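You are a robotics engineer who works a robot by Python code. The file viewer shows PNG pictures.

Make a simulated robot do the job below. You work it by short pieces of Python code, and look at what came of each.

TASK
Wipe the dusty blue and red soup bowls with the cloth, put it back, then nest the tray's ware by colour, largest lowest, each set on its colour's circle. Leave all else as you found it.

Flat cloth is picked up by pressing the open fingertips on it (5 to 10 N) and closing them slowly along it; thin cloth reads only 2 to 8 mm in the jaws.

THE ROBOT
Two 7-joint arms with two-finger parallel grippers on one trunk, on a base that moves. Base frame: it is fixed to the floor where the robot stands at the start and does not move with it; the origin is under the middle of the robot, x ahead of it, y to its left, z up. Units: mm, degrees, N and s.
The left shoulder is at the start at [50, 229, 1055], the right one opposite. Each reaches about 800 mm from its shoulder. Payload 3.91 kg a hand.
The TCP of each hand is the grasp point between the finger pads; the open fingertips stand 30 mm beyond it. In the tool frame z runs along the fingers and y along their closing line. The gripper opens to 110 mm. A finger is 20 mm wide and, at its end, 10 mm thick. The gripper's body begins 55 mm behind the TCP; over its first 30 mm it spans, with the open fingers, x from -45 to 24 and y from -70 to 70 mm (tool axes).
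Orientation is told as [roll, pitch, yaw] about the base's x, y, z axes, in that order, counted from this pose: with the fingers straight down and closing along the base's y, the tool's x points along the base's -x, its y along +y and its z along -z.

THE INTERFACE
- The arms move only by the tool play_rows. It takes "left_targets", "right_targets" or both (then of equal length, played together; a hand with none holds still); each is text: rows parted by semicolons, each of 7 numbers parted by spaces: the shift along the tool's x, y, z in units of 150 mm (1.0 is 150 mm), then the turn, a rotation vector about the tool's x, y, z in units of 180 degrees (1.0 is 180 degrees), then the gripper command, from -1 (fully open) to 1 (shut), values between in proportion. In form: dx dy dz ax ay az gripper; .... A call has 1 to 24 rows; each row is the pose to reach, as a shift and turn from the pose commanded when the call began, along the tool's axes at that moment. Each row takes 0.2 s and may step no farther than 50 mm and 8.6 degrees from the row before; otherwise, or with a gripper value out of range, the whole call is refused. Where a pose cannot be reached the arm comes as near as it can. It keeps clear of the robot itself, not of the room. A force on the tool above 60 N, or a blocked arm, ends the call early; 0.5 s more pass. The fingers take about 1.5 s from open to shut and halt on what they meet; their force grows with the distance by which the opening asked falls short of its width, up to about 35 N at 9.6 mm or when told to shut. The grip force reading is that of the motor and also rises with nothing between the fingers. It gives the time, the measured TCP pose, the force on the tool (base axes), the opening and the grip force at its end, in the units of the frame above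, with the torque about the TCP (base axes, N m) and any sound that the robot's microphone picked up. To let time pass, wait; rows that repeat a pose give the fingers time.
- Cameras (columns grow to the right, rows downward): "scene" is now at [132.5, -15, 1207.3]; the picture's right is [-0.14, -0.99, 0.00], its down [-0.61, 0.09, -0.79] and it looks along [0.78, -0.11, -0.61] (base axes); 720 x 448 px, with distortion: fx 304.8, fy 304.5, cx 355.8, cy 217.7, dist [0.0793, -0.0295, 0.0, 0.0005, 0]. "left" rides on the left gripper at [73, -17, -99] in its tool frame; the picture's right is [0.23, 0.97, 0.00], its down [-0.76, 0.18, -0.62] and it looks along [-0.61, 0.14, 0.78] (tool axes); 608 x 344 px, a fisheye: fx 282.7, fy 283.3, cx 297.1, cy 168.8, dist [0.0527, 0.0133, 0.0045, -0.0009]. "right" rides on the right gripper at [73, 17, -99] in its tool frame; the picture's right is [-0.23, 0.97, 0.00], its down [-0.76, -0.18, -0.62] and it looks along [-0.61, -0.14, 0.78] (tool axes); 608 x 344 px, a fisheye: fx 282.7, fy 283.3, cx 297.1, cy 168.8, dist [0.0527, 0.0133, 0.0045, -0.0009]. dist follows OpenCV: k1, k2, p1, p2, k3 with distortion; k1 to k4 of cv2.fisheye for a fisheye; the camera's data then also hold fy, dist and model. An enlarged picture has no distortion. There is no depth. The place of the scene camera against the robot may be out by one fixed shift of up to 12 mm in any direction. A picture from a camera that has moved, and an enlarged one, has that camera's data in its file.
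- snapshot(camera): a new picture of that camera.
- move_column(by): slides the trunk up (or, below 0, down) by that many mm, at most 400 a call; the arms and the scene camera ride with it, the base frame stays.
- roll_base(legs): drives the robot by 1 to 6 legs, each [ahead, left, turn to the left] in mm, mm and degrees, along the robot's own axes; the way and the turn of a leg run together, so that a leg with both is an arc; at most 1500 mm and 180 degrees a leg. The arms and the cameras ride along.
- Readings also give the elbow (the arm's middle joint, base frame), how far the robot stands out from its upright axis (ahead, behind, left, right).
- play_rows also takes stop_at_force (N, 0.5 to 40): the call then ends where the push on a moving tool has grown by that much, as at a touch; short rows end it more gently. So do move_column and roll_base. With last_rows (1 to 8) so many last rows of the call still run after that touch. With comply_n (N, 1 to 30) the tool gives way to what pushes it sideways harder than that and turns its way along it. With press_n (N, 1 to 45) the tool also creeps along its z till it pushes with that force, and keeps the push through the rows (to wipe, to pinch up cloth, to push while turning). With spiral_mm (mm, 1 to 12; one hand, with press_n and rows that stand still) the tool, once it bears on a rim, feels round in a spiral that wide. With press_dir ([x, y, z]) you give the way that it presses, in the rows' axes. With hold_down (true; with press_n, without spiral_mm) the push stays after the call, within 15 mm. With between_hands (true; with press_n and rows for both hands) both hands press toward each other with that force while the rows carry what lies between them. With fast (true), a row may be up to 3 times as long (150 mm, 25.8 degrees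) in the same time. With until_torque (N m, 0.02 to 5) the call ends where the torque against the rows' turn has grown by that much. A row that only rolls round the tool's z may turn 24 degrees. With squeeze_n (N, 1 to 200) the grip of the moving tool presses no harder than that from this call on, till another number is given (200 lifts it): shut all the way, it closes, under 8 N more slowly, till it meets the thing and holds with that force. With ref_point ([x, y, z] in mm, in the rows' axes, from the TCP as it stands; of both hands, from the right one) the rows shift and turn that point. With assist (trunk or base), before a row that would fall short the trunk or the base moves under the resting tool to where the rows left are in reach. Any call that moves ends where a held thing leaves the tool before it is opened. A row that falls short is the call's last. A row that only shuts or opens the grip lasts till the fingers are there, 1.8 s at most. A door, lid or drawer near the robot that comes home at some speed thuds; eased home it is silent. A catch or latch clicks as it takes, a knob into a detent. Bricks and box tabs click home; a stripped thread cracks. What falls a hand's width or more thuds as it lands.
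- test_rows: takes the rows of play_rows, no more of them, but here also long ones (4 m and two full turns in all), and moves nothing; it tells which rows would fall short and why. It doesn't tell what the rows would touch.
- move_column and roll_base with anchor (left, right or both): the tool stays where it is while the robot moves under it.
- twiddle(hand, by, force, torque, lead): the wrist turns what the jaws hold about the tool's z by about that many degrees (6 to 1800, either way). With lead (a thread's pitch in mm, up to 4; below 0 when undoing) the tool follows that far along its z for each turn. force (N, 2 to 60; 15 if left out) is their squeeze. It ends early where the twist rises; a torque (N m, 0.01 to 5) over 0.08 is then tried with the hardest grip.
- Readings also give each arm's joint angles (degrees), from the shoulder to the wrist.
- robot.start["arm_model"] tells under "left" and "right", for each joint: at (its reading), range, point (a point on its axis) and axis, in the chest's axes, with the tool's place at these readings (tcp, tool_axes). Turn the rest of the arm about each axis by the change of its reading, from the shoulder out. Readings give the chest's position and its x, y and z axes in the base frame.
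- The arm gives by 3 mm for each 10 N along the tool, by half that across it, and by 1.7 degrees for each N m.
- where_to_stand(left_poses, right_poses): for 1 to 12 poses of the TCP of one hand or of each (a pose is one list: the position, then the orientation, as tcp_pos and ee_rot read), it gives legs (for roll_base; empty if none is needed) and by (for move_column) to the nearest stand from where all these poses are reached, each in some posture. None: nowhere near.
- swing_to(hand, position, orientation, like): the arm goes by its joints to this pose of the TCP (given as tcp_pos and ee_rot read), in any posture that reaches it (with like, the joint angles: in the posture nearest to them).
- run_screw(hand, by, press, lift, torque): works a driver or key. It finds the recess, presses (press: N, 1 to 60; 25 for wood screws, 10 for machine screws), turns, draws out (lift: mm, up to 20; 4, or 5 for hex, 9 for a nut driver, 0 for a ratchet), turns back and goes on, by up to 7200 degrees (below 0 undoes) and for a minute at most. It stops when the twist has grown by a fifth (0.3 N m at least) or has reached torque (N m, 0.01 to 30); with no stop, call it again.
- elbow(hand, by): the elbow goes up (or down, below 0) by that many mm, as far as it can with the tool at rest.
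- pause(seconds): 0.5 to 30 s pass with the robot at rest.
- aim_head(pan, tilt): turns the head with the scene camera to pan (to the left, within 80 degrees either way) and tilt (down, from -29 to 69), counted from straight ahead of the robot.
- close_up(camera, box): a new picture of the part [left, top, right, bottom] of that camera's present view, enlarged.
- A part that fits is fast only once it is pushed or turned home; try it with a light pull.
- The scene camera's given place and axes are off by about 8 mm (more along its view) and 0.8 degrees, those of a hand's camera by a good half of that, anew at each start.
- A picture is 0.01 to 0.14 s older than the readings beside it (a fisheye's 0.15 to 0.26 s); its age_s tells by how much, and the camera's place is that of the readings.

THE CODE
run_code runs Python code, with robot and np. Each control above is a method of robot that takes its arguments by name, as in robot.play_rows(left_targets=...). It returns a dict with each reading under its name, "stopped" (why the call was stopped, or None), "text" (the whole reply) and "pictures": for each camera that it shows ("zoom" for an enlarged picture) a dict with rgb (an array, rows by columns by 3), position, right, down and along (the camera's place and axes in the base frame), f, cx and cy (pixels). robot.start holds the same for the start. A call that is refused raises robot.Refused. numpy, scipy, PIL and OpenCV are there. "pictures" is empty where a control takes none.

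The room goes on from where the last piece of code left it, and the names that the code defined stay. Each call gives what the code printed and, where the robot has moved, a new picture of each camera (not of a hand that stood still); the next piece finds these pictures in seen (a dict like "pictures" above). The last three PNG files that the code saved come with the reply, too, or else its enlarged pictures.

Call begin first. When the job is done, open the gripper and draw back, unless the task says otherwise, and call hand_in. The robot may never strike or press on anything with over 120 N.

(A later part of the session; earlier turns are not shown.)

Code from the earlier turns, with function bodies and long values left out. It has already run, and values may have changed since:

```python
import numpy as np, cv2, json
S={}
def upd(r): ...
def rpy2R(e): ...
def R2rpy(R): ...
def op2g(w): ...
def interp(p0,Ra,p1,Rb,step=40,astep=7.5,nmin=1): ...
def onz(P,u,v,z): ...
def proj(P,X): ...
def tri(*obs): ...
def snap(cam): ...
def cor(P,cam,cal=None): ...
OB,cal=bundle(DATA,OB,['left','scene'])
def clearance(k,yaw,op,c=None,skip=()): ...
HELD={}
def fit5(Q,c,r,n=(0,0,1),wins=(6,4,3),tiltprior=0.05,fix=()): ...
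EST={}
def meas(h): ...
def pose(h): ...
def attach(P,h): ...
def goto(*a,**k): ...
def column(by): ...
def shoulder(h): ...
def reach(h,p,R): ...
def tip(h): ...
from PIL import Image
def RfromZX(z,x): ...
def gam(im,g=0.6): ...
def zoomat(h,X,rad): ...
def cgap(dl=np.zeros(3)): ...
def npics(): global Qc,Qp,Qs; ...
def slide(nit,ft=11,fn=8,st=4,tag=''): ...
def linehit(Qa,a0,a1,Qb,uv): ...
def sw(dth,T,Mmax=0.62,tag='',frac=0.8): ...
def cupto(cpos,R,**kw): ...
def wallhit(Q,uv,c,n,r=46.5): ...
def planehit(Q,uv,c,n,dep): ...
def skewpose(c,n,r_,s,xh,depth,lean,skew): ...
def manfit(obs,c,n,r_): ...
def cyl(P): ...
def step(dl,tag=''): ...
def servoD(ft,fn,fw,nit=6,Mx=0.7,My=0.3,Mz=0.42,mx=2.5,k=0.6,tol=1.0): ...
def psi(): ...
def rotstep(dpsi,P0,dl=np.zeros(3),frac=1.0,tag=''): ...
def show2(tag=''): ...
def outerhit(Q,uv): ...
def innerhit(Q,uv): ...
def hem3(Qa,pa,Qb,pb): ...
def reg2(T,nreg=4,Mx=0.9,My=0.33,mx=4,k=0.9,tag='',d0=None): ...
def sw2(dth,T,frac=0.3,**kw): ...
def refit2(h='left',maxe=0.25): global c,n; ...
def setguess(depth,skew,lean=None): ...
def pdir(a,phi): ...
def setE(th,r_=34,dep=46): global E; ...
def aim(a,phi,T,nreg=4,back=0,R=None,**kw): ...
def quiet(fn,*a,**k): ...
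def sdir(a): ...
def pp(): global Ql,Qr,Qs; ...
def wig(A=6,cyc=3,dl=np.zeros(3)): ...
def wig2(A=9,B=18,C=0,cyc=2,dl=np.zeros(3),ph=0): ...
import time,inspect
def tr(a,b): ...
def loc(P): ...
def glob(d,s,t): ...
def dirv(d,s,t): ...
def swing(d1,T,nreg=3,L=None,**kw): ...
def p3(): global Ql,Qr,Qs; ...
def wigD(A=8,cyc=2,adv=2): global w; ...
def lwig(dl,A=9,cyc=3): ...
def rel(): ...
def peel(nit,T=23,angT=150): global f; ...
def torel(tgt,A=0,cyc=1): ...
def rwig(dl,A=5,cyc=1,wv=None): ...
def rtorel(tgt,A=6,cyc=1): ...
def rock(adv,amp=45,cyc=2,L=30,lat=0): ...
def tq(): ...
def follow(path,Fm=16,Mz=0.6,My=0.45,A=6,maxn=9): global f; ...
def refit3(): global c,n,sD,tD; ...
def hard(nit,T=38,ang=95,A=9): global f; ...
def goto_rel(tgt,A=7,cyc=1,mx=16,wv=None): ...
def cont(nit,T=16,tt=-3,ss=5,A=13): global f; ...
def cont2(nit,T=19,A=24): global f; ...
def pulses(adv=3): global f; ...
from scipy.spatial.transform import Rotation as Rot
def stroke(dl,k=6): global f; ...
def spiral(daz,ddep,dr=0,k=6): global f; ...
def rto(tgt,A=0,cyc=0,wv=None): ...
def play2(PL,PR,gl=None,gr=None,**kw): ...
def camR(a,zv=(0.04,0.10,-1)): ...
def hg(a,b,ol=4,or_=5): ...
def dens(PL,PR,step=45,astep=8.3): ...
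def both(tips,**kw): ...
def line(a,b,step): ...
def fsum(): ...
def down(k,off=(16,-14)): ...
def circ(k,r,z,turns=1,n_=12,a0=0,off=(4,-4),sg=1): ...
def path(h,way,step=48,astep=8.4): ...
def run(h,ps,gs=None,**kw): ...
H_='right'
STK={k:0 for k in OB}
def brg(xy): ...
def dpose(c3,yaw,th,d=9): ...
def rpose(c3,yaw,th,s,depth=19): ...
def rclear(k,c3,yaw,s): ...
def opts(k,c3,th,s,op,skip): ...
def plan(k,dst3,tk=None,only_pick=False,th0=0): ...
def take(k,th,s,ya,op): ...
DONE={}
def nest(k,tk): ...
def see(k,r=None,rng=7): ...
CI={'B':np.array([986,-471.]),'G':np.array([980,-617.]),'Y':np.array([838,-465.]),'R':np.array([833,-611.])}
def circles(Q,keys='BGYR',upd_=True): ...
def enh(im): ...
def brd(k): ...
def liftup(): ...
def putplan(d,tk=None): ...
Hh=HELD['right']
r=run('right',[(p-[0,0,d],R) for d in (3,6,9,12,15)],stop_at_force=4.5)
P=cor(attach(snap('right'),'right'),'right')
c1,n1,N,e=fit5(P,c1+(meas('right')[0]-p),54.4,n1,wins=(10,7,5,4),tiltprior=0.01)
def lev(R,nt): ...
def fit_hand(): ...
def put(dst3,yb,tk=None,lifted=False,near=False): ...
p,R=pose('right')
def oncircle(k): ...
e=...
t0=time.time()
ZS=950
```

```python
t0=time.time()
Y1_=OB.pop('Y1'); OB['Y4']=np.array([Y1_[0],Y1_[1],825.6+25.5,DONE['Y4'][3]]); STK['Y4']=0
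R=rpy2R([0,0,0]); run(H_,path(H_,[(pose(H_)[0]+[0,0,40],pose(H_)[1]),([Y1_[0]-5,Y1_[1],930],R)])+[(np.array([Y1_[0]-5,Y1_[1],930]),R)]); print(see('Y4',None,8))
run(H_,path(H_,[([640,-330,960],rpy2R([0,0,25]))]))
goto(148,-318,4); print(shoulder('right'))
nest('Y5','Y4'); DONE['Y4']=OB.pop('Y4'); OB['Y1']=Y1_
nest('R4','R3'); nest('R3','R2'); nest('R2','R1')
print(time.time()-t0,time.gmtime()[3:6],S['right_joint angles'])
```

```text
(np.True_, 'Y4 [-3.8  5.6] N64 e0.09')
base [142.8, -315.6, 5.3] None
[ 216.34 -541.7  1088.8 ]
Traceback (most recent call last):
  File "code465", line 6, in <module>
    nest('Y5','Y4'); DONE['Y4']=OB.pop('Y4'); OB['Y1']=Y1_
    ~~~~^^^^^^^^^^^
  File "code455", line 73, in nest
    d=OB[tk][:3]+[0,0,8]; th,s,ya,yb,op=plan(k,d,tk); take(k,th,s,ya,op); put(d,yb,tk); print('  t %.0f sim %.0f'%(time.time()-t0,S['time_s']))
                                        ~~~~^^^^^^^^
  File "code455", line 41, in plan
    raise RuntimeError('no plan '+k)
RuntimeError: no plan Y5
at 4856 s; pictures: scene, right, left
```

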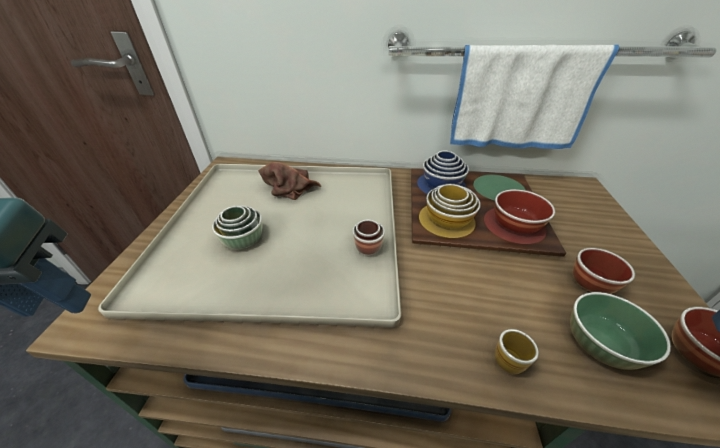

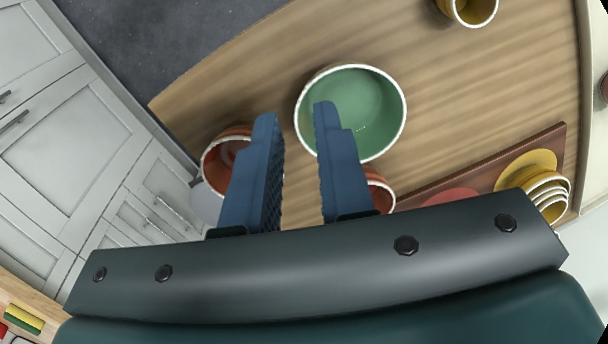

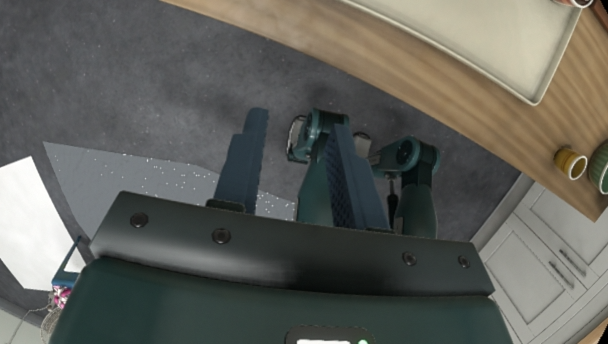

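```python
t0=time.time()
nest('R4','R3'); nest('R3','R2'); nest('R2','R1')
RN=270
def opts(k,c3,th,s,op,skip):
    o=[]
    for dl in range(-72,73,6):
        yaw=brg(c3)+dl; p,R=rpose(c3,yaw,th,s) if s else dpose(c3,yaw,th); rc=max(reach(H_,p,R),reach(H_,p+[0,0,75],R)); rn=min(reach(H_,p,R),reach(H_,p+[0,0,75],R))
        cl=rclear(k,c3,yaw,s) if s else clearance(k,yaw,op,c=c3[:2],skip=skip)
        if rc<597 and rn>RN and cl>2.5: o.append((min(cl,7)-abs(dl-8)*0.06-max(0,325-rn)*0.2,yaw))
    return max(o) if o else None
print(plan('Y5',OB['Y4'][:3]+[0,0,8],'Y4'))
nest('Y5','Y4'); DONE['Y4']=OB.pop('Y4'); OB['Y1']=Y1_
print(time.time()-t0,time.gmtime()[3:6],S['right_joint angles'])
```

```text
take R4 [-1.9 -1.3] N51 e0.35 th 0 s 0 open 62.3 F [-0.1, -0.4, -0.3]
 put R4 dz 0.3 touch F [0.1, -0.4, -1.1] [0.7, -1.6, 0.6] open 62.3
  t 18 sim 4869
take R3 [ 0.6 -0.8] N49 e0.03 th 0 s 0 open 77.2 F [0.4, 0.0, 0.2]
 put R3 dz -0.4 touch F [0.3, 0.2, -2.5] [-0.6, 1.5, -2.7] open 77.2
  t 32 sim 4879
take R2 [7.8 0.4] N46 e0.45? th 14 s 0 open 93.9 F [0.5, -0.1, -0.1]
 put R2 dz 3.4 touch F [-0.7, 0.4, -3.8] [0.4, 0.0, -2.3] open 93.9
  t 49 sim 4889
(14, 0, np.float64(78.67935509280177), np.float64(13.715028496121448), np.float64(63.27692803191191))
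take Y5 [-1.3 -4.6] N72 e0.04 th 14 s 0 open 46.0 F [-0.1, 0.0, 0.5]
 put Y5 dz 0.8 touch F [-0.1, -0.1, -0.7] [-0.3, -0.5, 0.8] open 46.0
  t 67 sim 4902
66.67092251777649 (15, 19, 14) [82.8, 18.6, -63.6, 46.3, 64.5, -88.6, 15.2]
at 4902 s; pictures: scene, right
```

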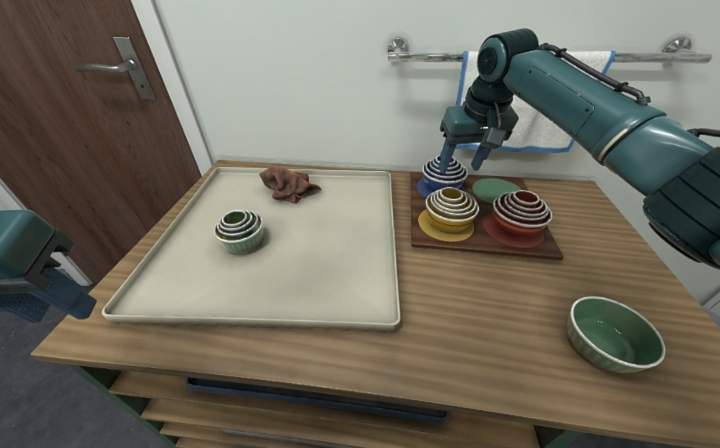

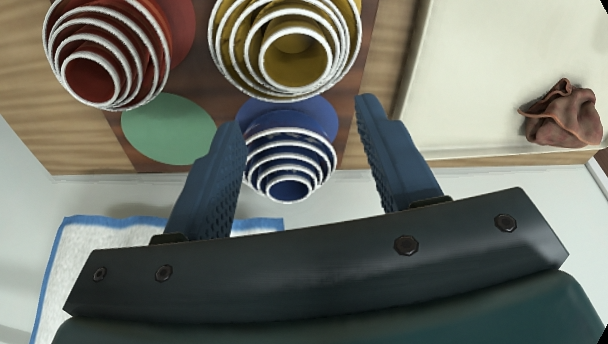

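```python
t0=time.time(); RN=290
run(H_,path(H_,[(pose(H_)[0]+[0,0,25],pose(H_)[1]),([690,-580,950],rpy2R([0,-14,-10]))]))
a=opts('G1',OB['G1'][:3],14,1,110,()); print(a)
take('G1',14,1,a[1],110); liftup(); fit_hand()
goto(146,-335,50); print(shoulder('right'))
putplan(brd('G')); print(OB['G1'],CI['G'])
ZS=965
run(H_,path(H_,[(pose(H_)[0]+[-10,0,55],pose(H_)[1]),([800,-330,960],rpy2R([0,-14,15]))]))
nest('G2','G1')
print(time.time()-t0,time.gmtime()[3:6],S['right_joint angles'])
```

```text
(6.88, np.float64(-12.542223836617222))
take G1 [0.1 0.9] N63 e0.13 th 14 s 1 open 6.3 F [-0.9, 0.0, 3.3]
  in hand [ 0.8  2.  -0.6] [-2.9 -5.5] 63 0.06 True
base [150.2, -336.9, 50.6] None
[ 357.79 -445.72 1100.  ]
 put G1 dz 2.8 touch F [1.1, -0.1, -2.0] [-1.3, 0.2, -1.2] open 5.2
   G1 [ 4.5 -2.3] N66 e0.13
  t 39 sim 4918
[ 983.58 -613.68  825.6    54.44] [ 979.06 -611.43]
take G2 [-3.4 -0.7] N26 e0.44 th 20 s 0 open 93.5 F [1.0, 0.1, 0.4]
 put G2 dz 4.0 touch F [-0.2, -0.1, -3.3] [-0.2, -0.1, -3.3] open 93.4
  t 73 sim 4933
73.35242104530334 (15, 20, 44) [42.4, 88.5, -41.0, 45.2, 82.6, -71.1, 17.0]
at 4933 s; pictures: scene, right, left
```

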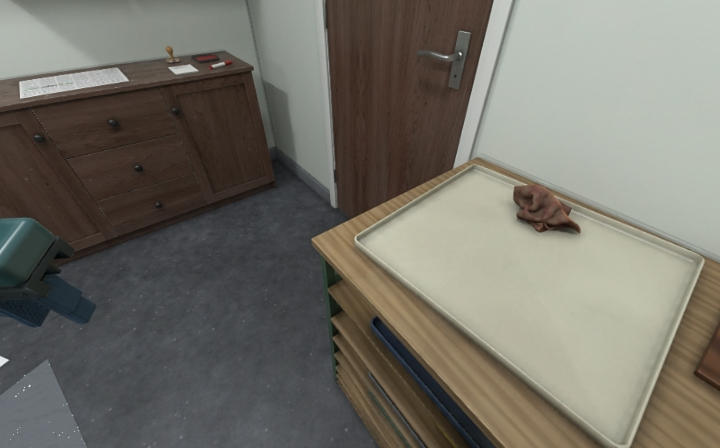

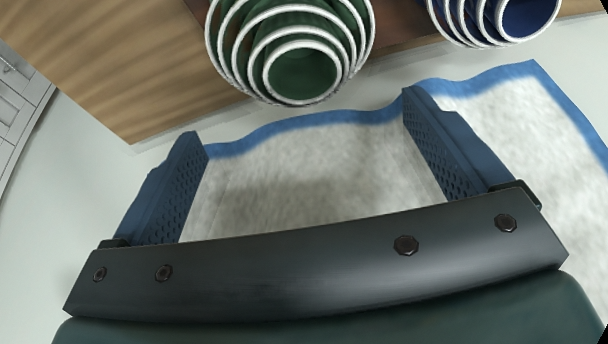

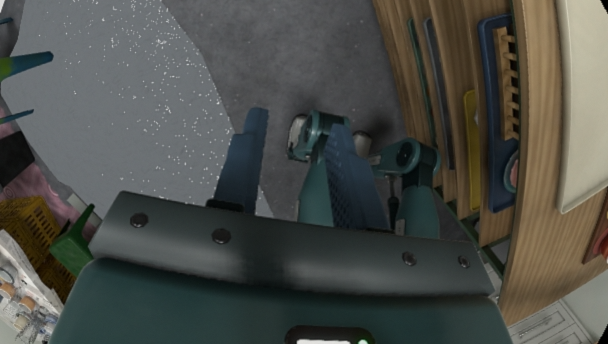

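```python
t0=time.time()
run(H_,path(H_,[(pose(H_)[0]+[-15,0,55],pose(H_)[1]),([870,-540,1000],rpy2R([0,-14,0]))])+[(np.array([870,-540,1000.]),rpy2R([0,-14,0]))])
Q=zoomat('right',np.array([905,-540,835.]),150); Image.fromarray(gam(Q['rgb'])).save('a.png')
run(H_,path(H_,[([620,-300,1000],rpy2R([0,0,30]))]))
goto(158,-60,-3)
Rr0=rpy2R([0,-25,15]); run(H_,path(H_,[([830,-90,960],Rr0)])+[(np.array([830,-90,960.]),Rr0)])
Qr=zoomat('right',np.array([915,-55,780.]),110); Image.fromarray(gam(Qr['rgb'])).save('b.png')
Qs=zoomat('scene',np.array([915,-55,780.]),110); Image.fromarray(gam(Qs['rgb'])).save('c.png')
print(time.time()-t0,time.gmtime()[3:6])
```

```text
base [158.5, -65.8, -3.4] None
21.586748838424683 (15, 21, 27)
at 4944 s; pictures: scene, right, left, a.png, b.png, c.png
```

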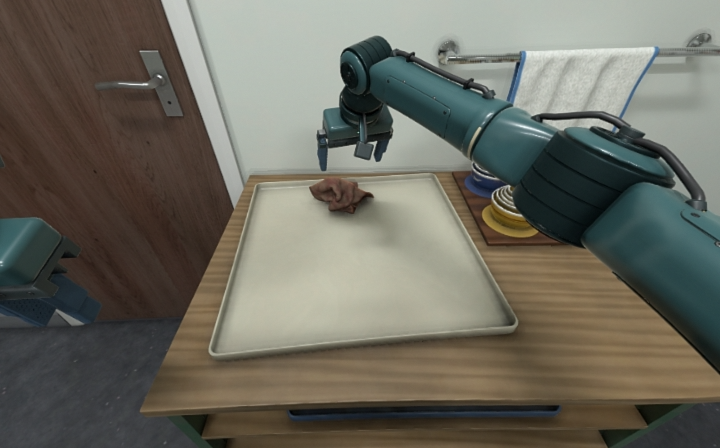

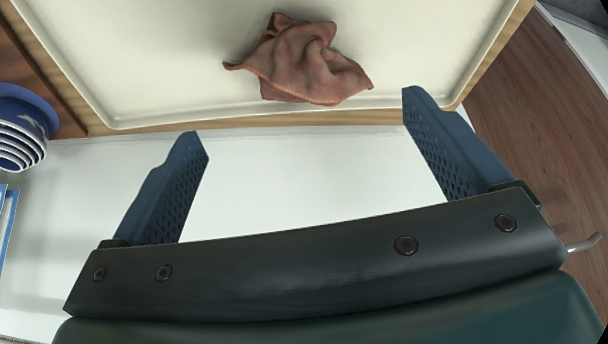

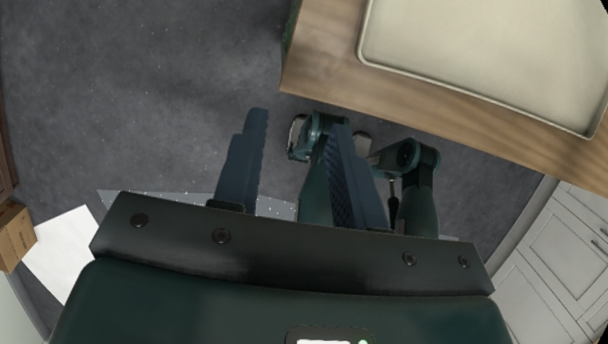

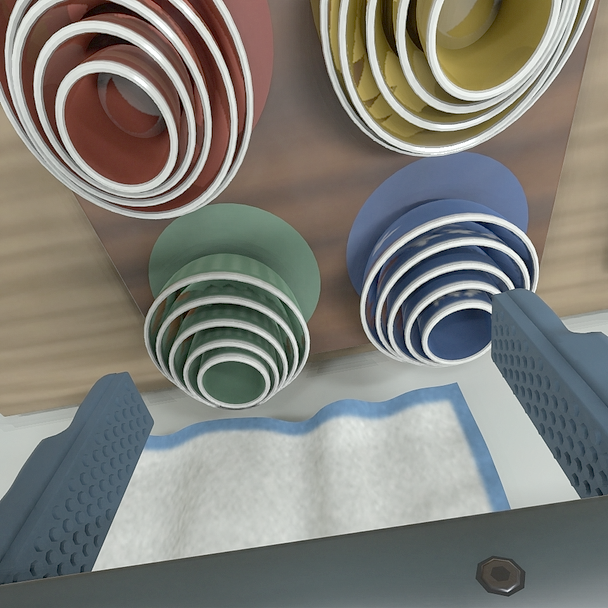

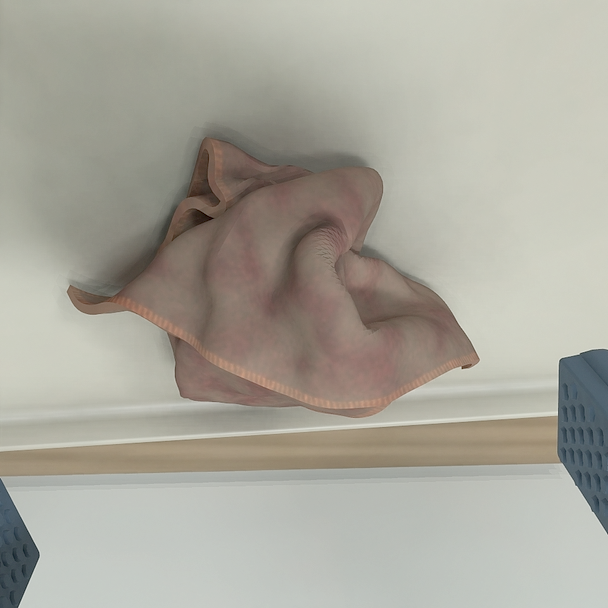

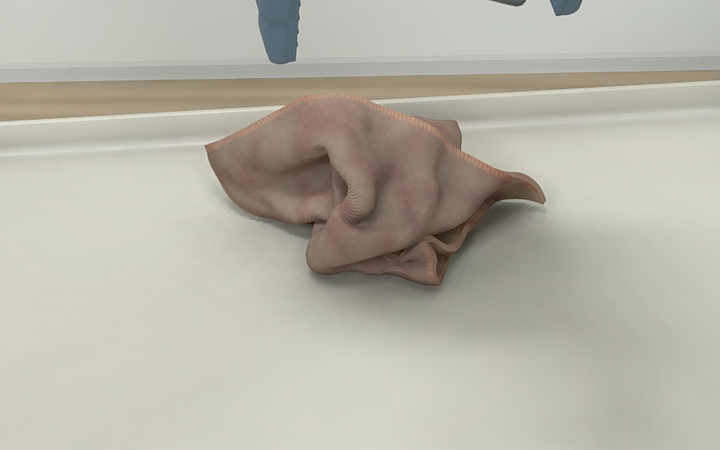

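```python
t0=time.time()
PLc=tri((Qs,207,147),(Qr,476,362)); PRc=tri((Qs,543,202),(Qr,70,290)); PM=tri((Qs,330,95),(Qr,370,410)); print(PLc,PRc,PM,tri((Qs,320,272),(Qr,375,170)),tri((Qs,435,283),(Qr,208,140)),tri((Qs,357,212),(Qr,325,232)))
Lc,Rc_=PLc[0],PRc[0]
RL=RfromZX([np.sin(np.radians(52))*np.cos(np.radians(-14)),np.sin(np.radians(52))*np.sin(np.radians(-14)),-np.cos(np.radians(52))],[0,0,1.]); RR=rpy2R([0,-42,12])
GLc=np.array([Lc[0]+2,Lc[1]-20,778.]); GRc=np.array([Rc_[0]+8,Rc_[1]+18,774.])
pl=GLc-30*RL[:,2]; pr=GRc-30*RR[:,2]; print(reach('left',pl,RL),reach('right',pr,RR),hg((pl,RL),(pr,RR),44,44))
g=op2g(46)
PL=path('left',[(pl+[-40,15,110],RL),(pl+[0,0,55],RL)]); PR=path('right',[(pr+[-20,-10,110],RR),(pr+[0,0,55],RR)])
PL=[pose('left')]*3+PL
if max(reach('left',pl,RL),reach('right',pr,RR))<606: print(play2(PL,PR,gl=[g],gr=[g]))
Qr2=zoomat('right',GRc,70); Ql2=zoomat('left',GLc,70); Image.fromarray(gam(Qr2['rgb'])).save('b.png'); Image.fromarray(gam(Ql2['rgb'])).save('c.png')
print(np.round(proj(Qr2,GRc)),np.round(proj(Ql2,GLc)),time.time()-t0,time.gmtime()[3:6])
```

```text
(array([954.5,  20.6, 802.6]), [0.1, 0.1]) (array([ 938.4, -146.4,  774.2]), [0.7, 0.7]) (array([916.8, -42.2, 856.7]), [2.2, 2.2]) (array([885.2, -33.7, 777.3]), [1.3, 1.3]) (array([879.1, -89.9, 772.1]), [0.9, 0.9]) (array([885.9, -54.1, 810.3]), [0.4, 0.4])
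610.0736099247646 645.0948996154076 14.287816081681044
Traceback (most recent call last):
  File "code469", line 11, in <module>
    Qr2=zoomat('right',GRc,70); Ql2=zoomat('left',GLc,70); Image.fromarray(gam(Qr2['rgb'])).save('b.png'); Image.fromarray(gam(Ql2['rgb'])).save('c.png')
                                    ~~~~~~^^^^^^^^^^^^^^^
  File "code170", line 12, in zoomat
    Z=zoom(h,[max(0,uv[:,0].min()),max(0,uv[:,1].min()),min(W_,uv[:,0].max()),min(H_,uv[:,1].max())])
  File "code10", line 2, in zoom
    def zoom(cam,box): return robot.close_up(camera=cam,box=[int(x) for x in box])['pictures']['zoom']
                              ~~~~~~~~~~~~~~^^^^^^^^^^^^^^^^^^^^^^^^^^^^^^^^^^^^^^
Refused: -157 is not a number from 0 to 344
at 4944 s; pictures: 5570_zoom.png
```

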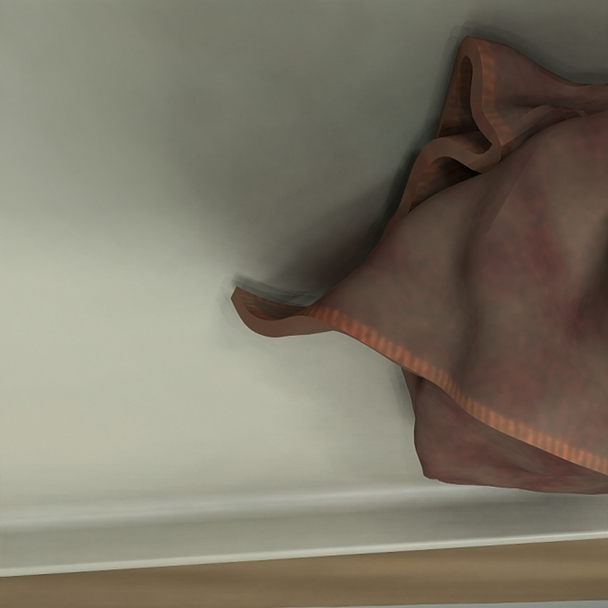

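```python
t0=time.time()
G=np.array([899,-55,800.]); z=RL[:,2]; g=op2g(38)
PL=[pose('left')]*3+path('left',[(G-z*(30+70)+[-20,10,40],RL),(G-z*(30+50),RL)])+[(G-z*(30+25),RL),(G-z*(30+8),RL),(G-z*30,RL),(G-z*30,RL),(G-z*30,RL)]
PR=path('right',[([660,-260,960],rpy2R([0,0,15]))])
ok=play2(PL,PR,gl=[g]*(len(PL)-1)+[1],gr=[op2g(40)],squeeze_n=15); print(ok,S['left_opening'],S['left_grasp_force'],S['left_force'])
if S['left_opening']>1.2:
    p,R=pose('left'); q=p+[-175,0,0]; ps=path('left',[(p+[-10,0,20],R),(q+[0,0,20],R),(q+[0,0,2],R)],step=35)
    out=[(q+[0,0,2],R)]*2+[(q-z*d+[0,0,2],R) for d in (20,50,85)]
    run('left',ps+out,[1]*len(ps)+[op2g(34)]*5)
    Rv3=RfromZX([0.1,0,-1],[1,0,0])
    play2(path('left',[([640,110,950],Rv3)]),path('right',[([735,-130,940],rpy2R([0,0,15]))]))
Qr=zoomat('right',np.array([745,-55,790.]),125); Image.fromarray(gam(Qr['rgb'])).save('b.png')
Qs=zoomat('scene',np.array([745,-55,790.]),125); Image.fromarray(gam(Qs['rgb'])).save('c.png')
print(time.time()-t0,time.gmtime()[3:6])
```

```text
True 5.6 15.3 [-0.3, 0.0, 0.1]
30.29980158805847 (15, 22, 54)
at 4955 s; pictures: scene, right, left, b.png, c.png
```

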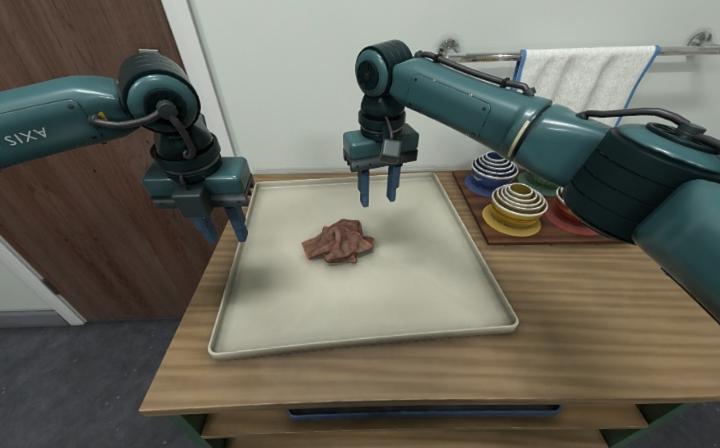

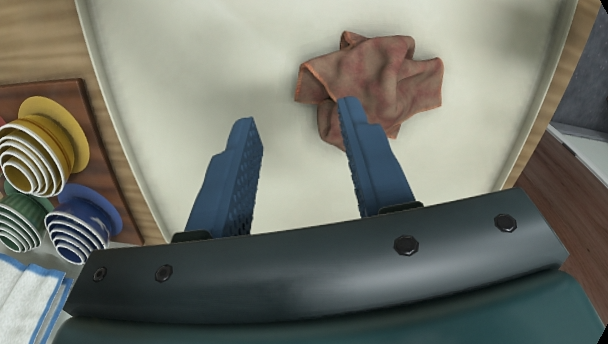

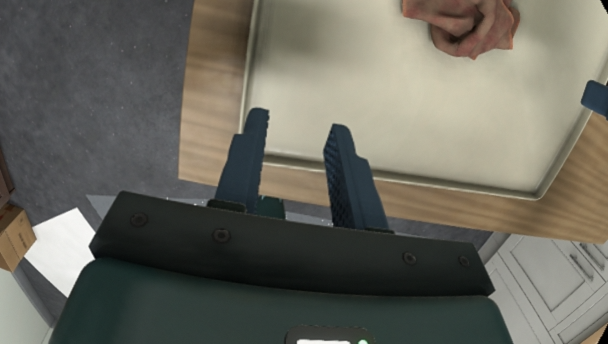

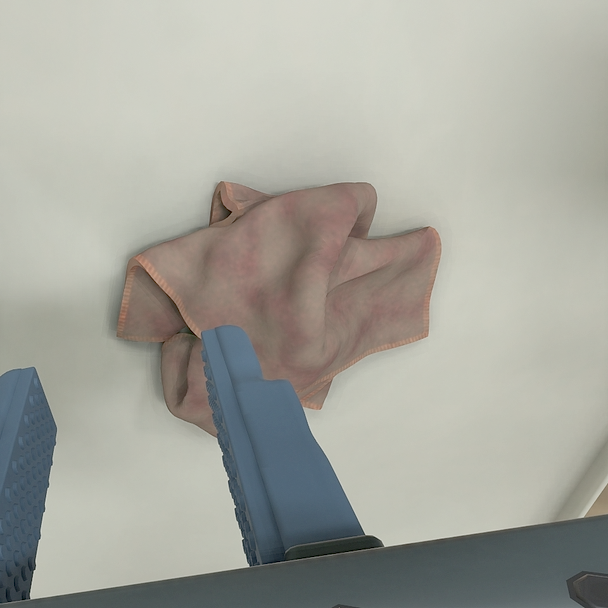

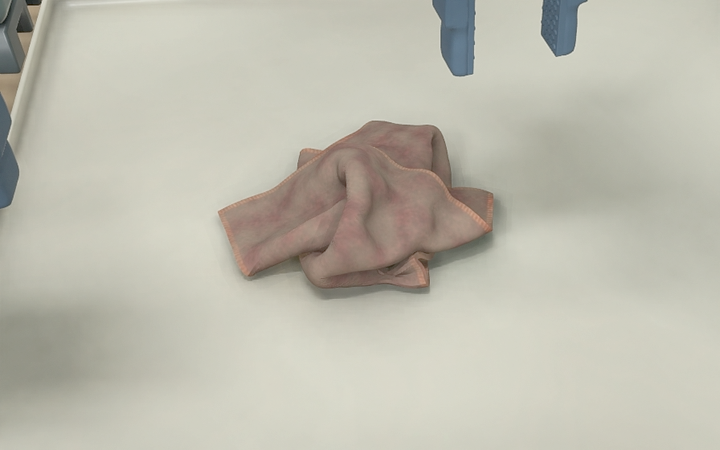

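```python
t0=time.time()
A1=tri((Qs,220,212),(Qr,427,335)); A2=tri((Qs,250,275),(Qr,435,230)); B1_=tri((Qs,492,195),(Qr,118,338)); B2_=tri((Qs,490,230),(Qr,135,260)); print(A1,A2,B1_,B2_)
RL2=RfromZX([0.2,-0.1,-1],[1,0,0]); RR2=RfromZX([0.2,0.1,-1],[-1,0,0])
GLc=np.array([A1[0][0]-14,A1[0][1]-12,768.]); GRc=np.array([0.5*(B1_[0][0]+B2_[0][0])+3,0.5*(B1_[0][1]+B2_[0][1])+10,768.])
pl=GLc-30*RL2[:,2]; pr=GRc-30*RR2[:,2]; print(reach('left',pl,RL2),reach('right',pr,RR2),hg((pl,RL2),(pr,RR2),44,44))
g=op2g(42)
ok=play2(path('left',[(pl+[0,0,70],RL2),(pl+[0,0,14],RL2)]),path('right',[(pr+[0,0,70],RR2),(pr+[0,0,14],RR2)]),gl=[g],gr=[g])
for h,p_,R_ in (('left',pl,RL2),('right',pr,RR2)):
    r=run(h,[(p_+[0,0,d],R_) for d in (8,3,-1,-4)],stop_at_force=4); print(h,bool(r['stopped']),tip(h),S[h+'_force'])
a,b=pose('left'),pose('right'); play2([a]*3,[b]*3,gl=[op2g(20),1,1],gr=[op2g(20),1,1],squeeze_n=30); print(S['left_opening'],S['right_opening'],S['left_grasp_force'],S['right_grasp_force'])
if min(S['left_opening'],S['right_opening'])>1.2:
    ym=0.5*(a[0][1]+b[0][1]); xm=735
    play2(path('left',[(a[0]+[0,0,25],a[1]),([xm,ym+82,990],RL2)],step=40),path('right',[(b[0]+[0,0,25],b[1]),([xm,ym-82,990],RR2)],step=40)); print(S['left_force'],S['right_force'],S['left_opening'],S['right_opening'])
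Qs=zoomat('scene',np.array([745,-55,880.]),170); Image.fromarray(gam(Qs['rgb'])).save('c.png')
print(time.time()-t0,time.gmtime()[3:6])
```

```text
(array([779.5,  28.5, 771.8]), [0.7, 0.7]) (array([727.1,   8.5, 775.7]), [2.3, 2.3]) (array([ 790.7, -131. ,  766.2]), [1.2, 1.2]) (array([ 744.6, -125. ,  784. ]), [1.2, 1.2])
528.5061550602745 567.0763516900079 11.055558804936956
left True [763.55  15.92 770.03] [-0.5, 0.1, 0.0]
right True [ 771.41 -117.68  774.64] [-0.4, -0.3, 2.5]
3.0 0.0 35.3 6.2
30.203010082244873 (15, 23, 47)
at 4962 s; pictures: scene, right, left, c.png
```

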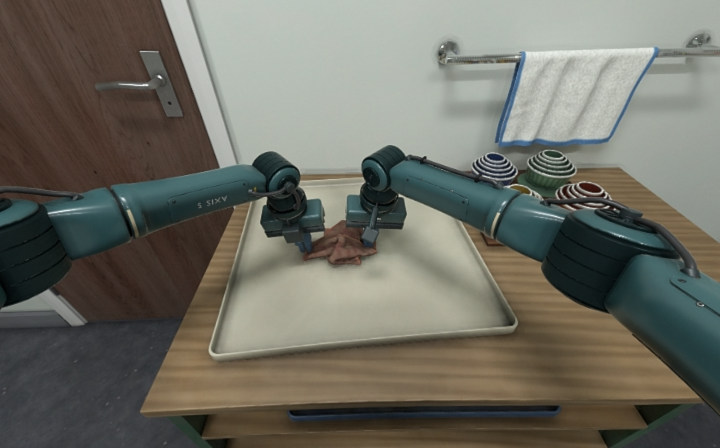

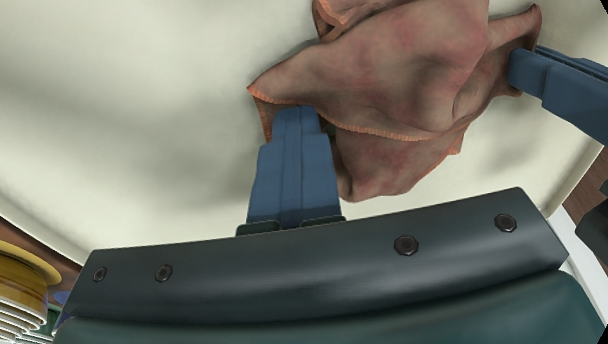

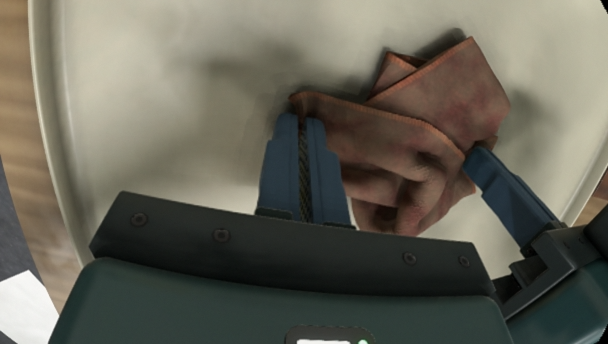

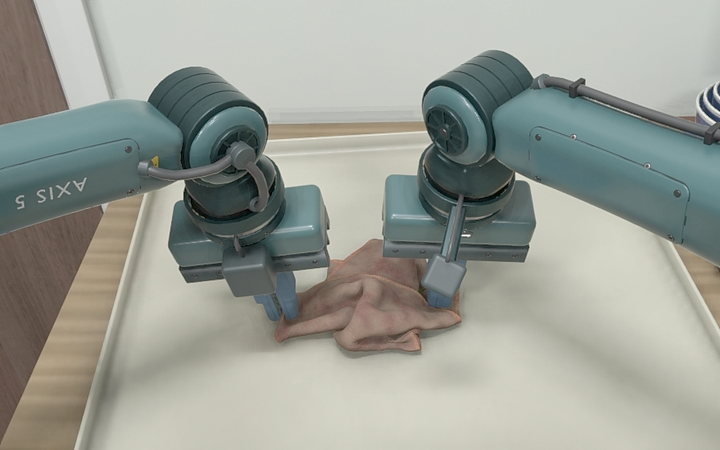

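```python
t0=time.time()
p,R=pose('right'); g=op2g(44); q=np.array([750,-119,768.])-30*R[:,2]
run('right',[(p+[0,0,15],R),(p+[0,0,38],R),(q+[0,0,45],R),(q+[0,0,25],R),(q+[0,0,16],R)],[g])
r=run('right',[(q+[0,0,d],R) for d in (9,4,0,-3)],stop_at_force=6); print(bool(r['stopped']),tip('right'),S['right_force'])
b=pose('right'); run('right',[b]*3,[op2g(20),1,1],squeeze_n=30); print(S['right_opening'],S['right_grasp_force'])
if S['right_opening']>1.2:
    a=pose('left'); ym=0.5*(a[0][1]+b[0][1]); xm=720
    play2(path('left',[(a[0]+[0,0,25],a[1]),([xm,ym+80,985],RL2)],step=40),path('right',[(b[0]+[0,0,25],b[1]),([xm,ym-80,985],RR2)],step=40)); print(S['left_force'],S['right_force'],S['left_opening'],S['right_opening'])
Qs=zoomat('scene',np.array([735,-55,880.]),170); Image.fromarray(gam(Qs['rgb'])).save('c.png')
print(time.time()-t0,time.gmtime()[3:6])
```

```text
True [ 750.76 -118.72  773.37] [-0.4, -0.9, 3.9]
2.7 28.8
[-0.4, -5.0, -0.4] [0.6, 5.0, 0.4] 3.2 3.1
50.934776306152344 (15, 24, 55)
at 4973 s; pictures: scene, right, left, c.png
```

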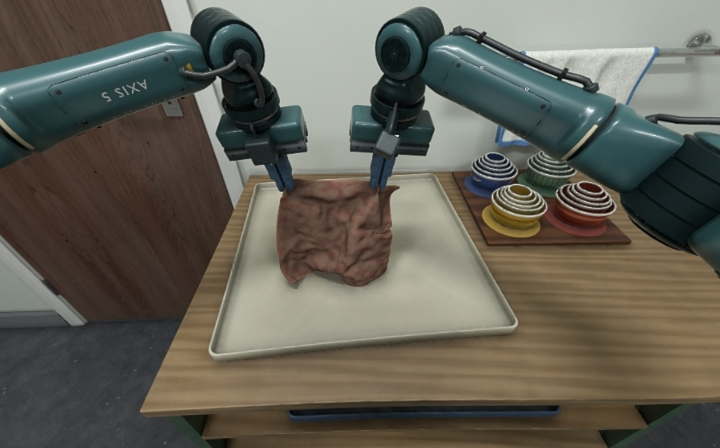

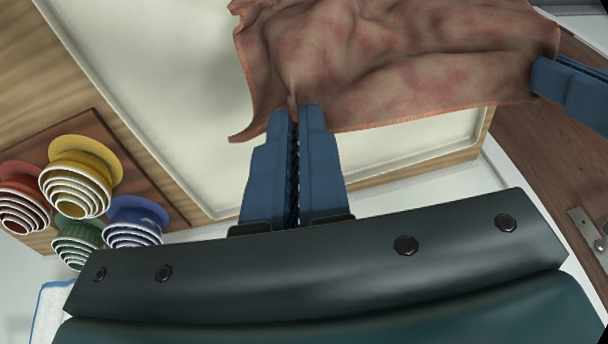

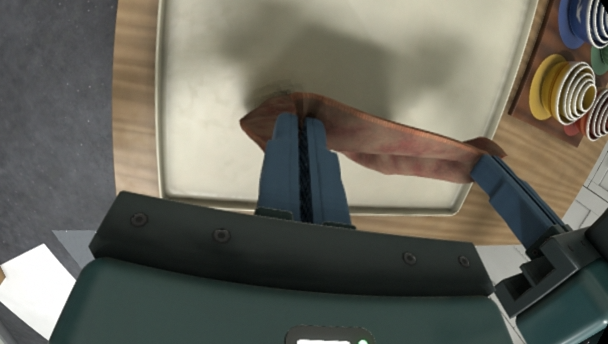

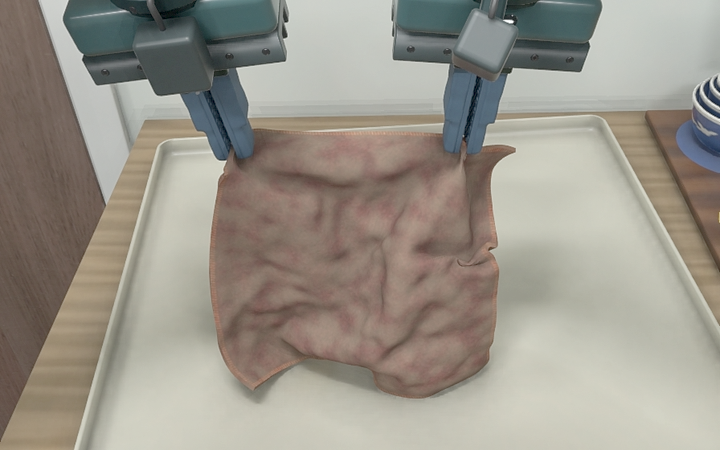

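```python
t0=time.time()
yl=tip('left')[1]-3; yr=tip('right')[1]+1; print(yl,yr)
def PP(x,z,th,dy=0):
    t=np.radians(th); a=RfromZX([np.sin(t),-0.1,-np.cos(t)],[np.cos(t),0,np.sin(t)]); b=RfromZX([np.sin(t),0.1,-np.cos(t)],[-np.cos(t),0,-np.sin(t)])
    return (np.array([x,yl+dy,z])-30*a[:,2],a),(np.array([x,yr+dy,z])-30*b[:,2],b)
def go2(way,gl=None,step=35):
    W=[PP(*w_) for w_ in way]; PL,PR=dens([w_[0] for w_ in W],[w_[1] for w_ in W],step,8); return play2(PL,PR,gl=gl,gr=gl)
ok=go2([(790,1030,32),(812,1045,42)]); column(-55); EST['left']=meas('left'); EST['right']=meas('right')
print(ok,S['chest position'],[round(reach(h,*q)) for h,q in zip(('left','right'),PP(958,850,66))],S['left_opening'],S['right_opening'])
ok=go2([(812,975,44),(816,950,46),(845,915,52),(885,885,58),(925,864,63),(958,850,66)],step=25); print(ok,S['left_opening'],S['right_opening'])
Qs=zoomat('scene',np.array([915,-60,790.]),170); Image.fromarray(gam(Qs['rgb'])).save('b.png')
a,b=pose('left'),pose('right'); g=op2g(30)
play2([a]*3+[(a[0]+[-8*i,5*i,14*i],a[1]) for i in (1,2,4,7)],[b]*3+[(b[0]+[-8*i,-5*i,14*i],b[1]) for i in (1,2,4,7)],gl=[g],gr=[g])
Qs=zoomat('scene',np.array([915,-60,790.]),170); Image.fromarray(gam(Qs['rgb'])).save('c.png')
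print(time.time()-t0,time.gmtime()[3:6])
```

```text
22.66453461338765 -126.80551232487791
True [159.4, -63.9, 1058.5] [561, 593] 3.2 3.1
True 3.2 3.1
Traceback (most recent call last):
  File "code473", line 13, in <module>
    play2([a]*3+[(a[0]+[-8*i,5*i,14*i],a[1]) for i in (1,2,4,7)],[b]*3+[(b[0]+[-8*i,-5*i,14*i],b[1]) for i in (1,2,4,7)],gl=[g],gr=[g])
    ~~~~~^^^^^^^^^^^^^^^^^^^^^^^^^^^^^^^^^^^^^^^^^^^^^^^^^^^^^^^^^^^^^^^^^^^^^^^^^^^^^^^^^^^^^^^^^^^^^^^^^^^^^^^^^^^^^^^^^^^^^^^^^^^^^^
  File "code440", line 11, in play2
    r=upd(robot.play_rows(**a,**kw)); bad=r['stopped'] or 'out of reach' in r['text']
          ~~~~~~~~~~~~~~~^^^^^^^^^^
Refused: row 7 steps farther than a row can; nothing moved
at 4980 s; pictures: scene, right, left, b.png
```

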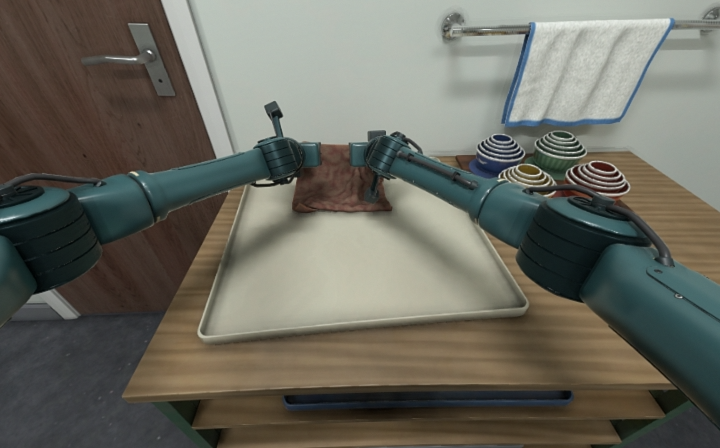

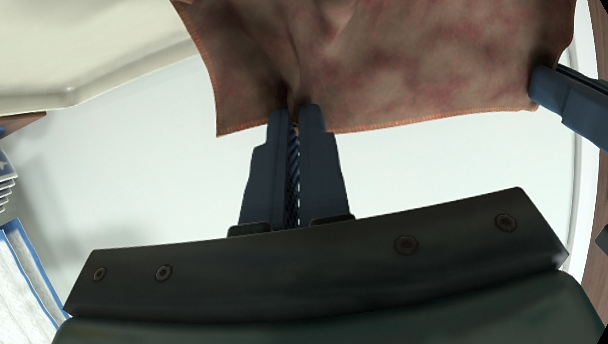

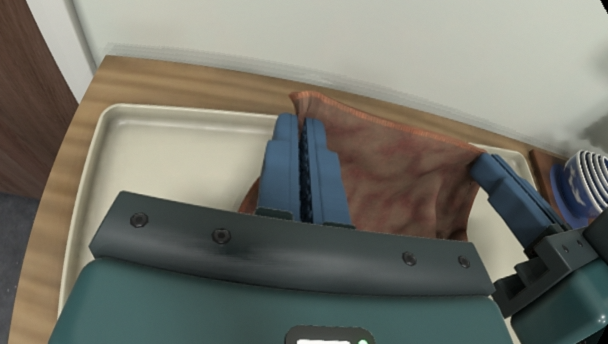

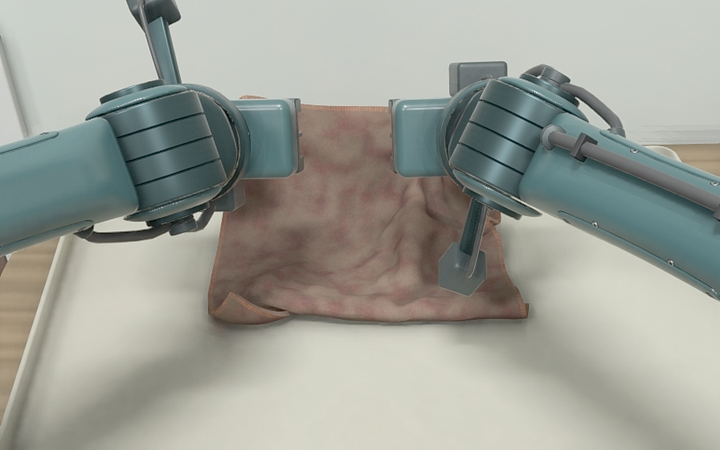

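```python
t0=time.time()
print(onz(Qs,212,320,768),onz(Qs,528,318,768))
a,b=pose('left'),pose('right'); g=op2g(26)
play2([a]*3+[(a[0]+[-11*i,4*i,12*i],a[1]) for i in (1,2,4,6,8)],[b]*3+[(b[0]+[-11*i,-4*i,12*i],b[1]) for i in (1,2,4,6,8)],gl=[g],gr=[g])
print(S['left_force'],S['right_force'])
play2(path('left',[([640,190,1000],RfromZX([0.5,-0.1,-0.85],[1,0,0]))]),path('right',[([640,-290,1000],RfromZX([0.5,0.1,-0.85],[-1,0,0]))]),gl=[op2g(70)],gr=[op2g(70)])
Qs=zoomat('scene',np.array([915,-60,770.]),170); Image.fromarray(gam(Qs['rgb'])).save('c.png')
print(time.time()-t0,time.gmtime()[3:6])
```

```text
[834.51  46.03 768.  ] [ 824.96 -175.61  768.  ]
[0.2, -0.2, -0.3] [-0.1, 0.4, -0.2]
26.768821001052856 (15, 27, 6)
at 4987 s; pictures: scene, right, left, c.png
```

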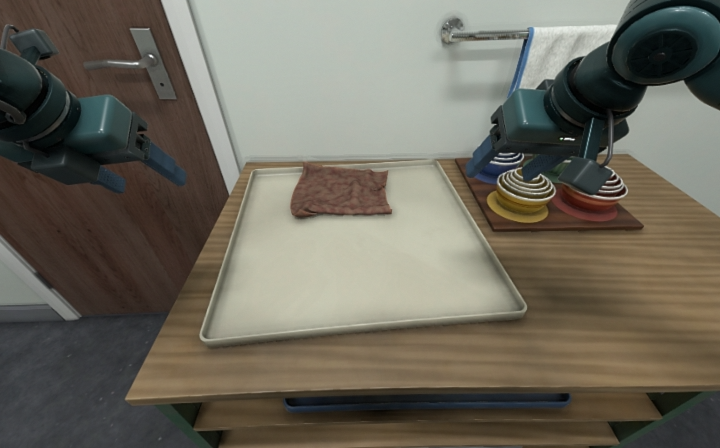

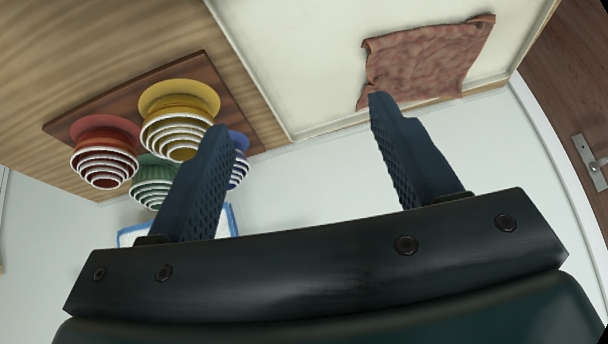

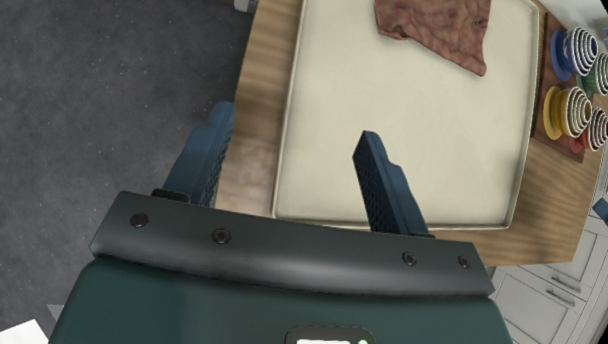

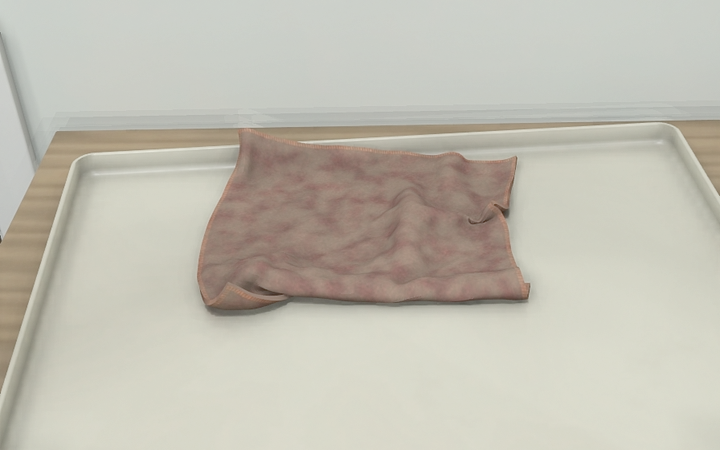

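```python
t0=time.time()
cs=np.array([onz(Qs,*q,768) for q in ((205,308),(529,298),(516,158),(241,140))]); print(cs.round(0),cs.mean(0).round(0))
play2(path('left',[([500,230,990],RfromZX([0.3,0,-1],[1,0,0]))]),path('right',[([500,-430,940],RfromZX([0.3,0,-1],[-1,0,0]))]),gl=[-1],gr=[-1])
upd(robot.move_column(by=110)); EST.clear(); upd(robot.aim_head(pan=-22,tilt=32)); upd(robot.pause(seconds=1.5))
Q=zoomat('scene',np.array([905,-540,810.]),170); Image.fromarray(gam(Q['rgb'])).save('a.png')
print({k:(OB[k][:2]-CI[k[0]]).round(1).tolist() for k in ('B1','G1','Y1','R1')},S['left_opening'],S['right_opening'],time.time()-t0,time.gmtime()[3:6])
```

```text
[[ 827.   48.  768.]
 [ 826. -176.  768.]
 [1010. -190.  768.]
 [1052.   42.  768.]] [929. -69. 768.]
{'B1': [2.8, 1.8], 'G1': [4.5, -2.3], 'Y1': [2.7, -2.2], 'R1': [1.7, 0.2]} 109.9 110.1 10.023843765258789 (15, 27, 31)
at 4994 s; pictures: scene, right, left, a.png
```

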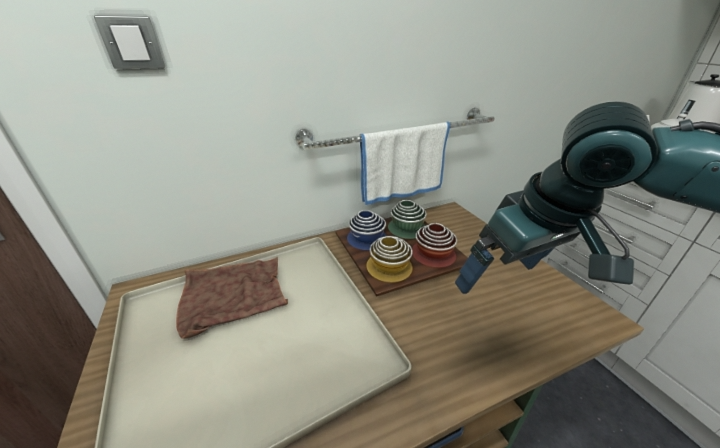

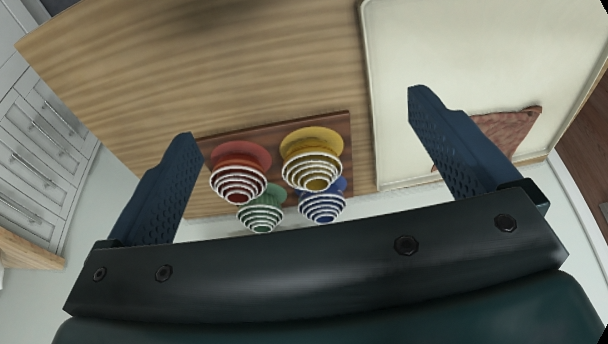

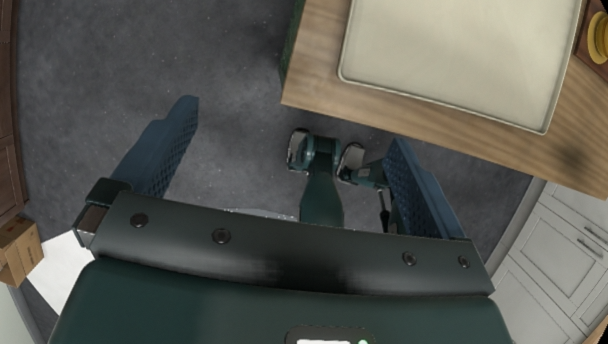

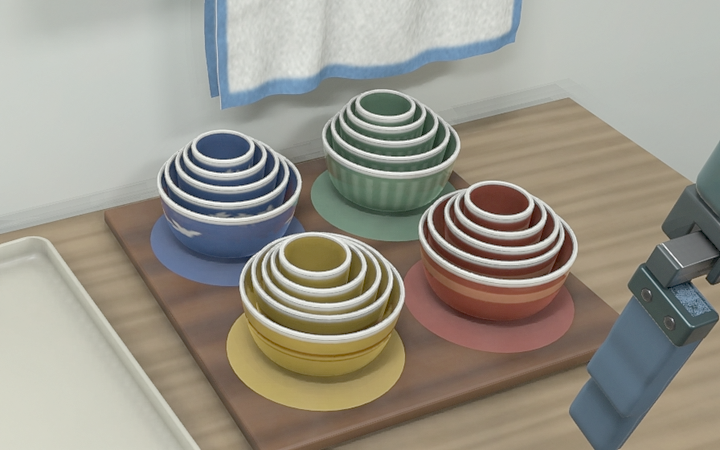

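Request:
hand_in()

```text
Handed in.
```

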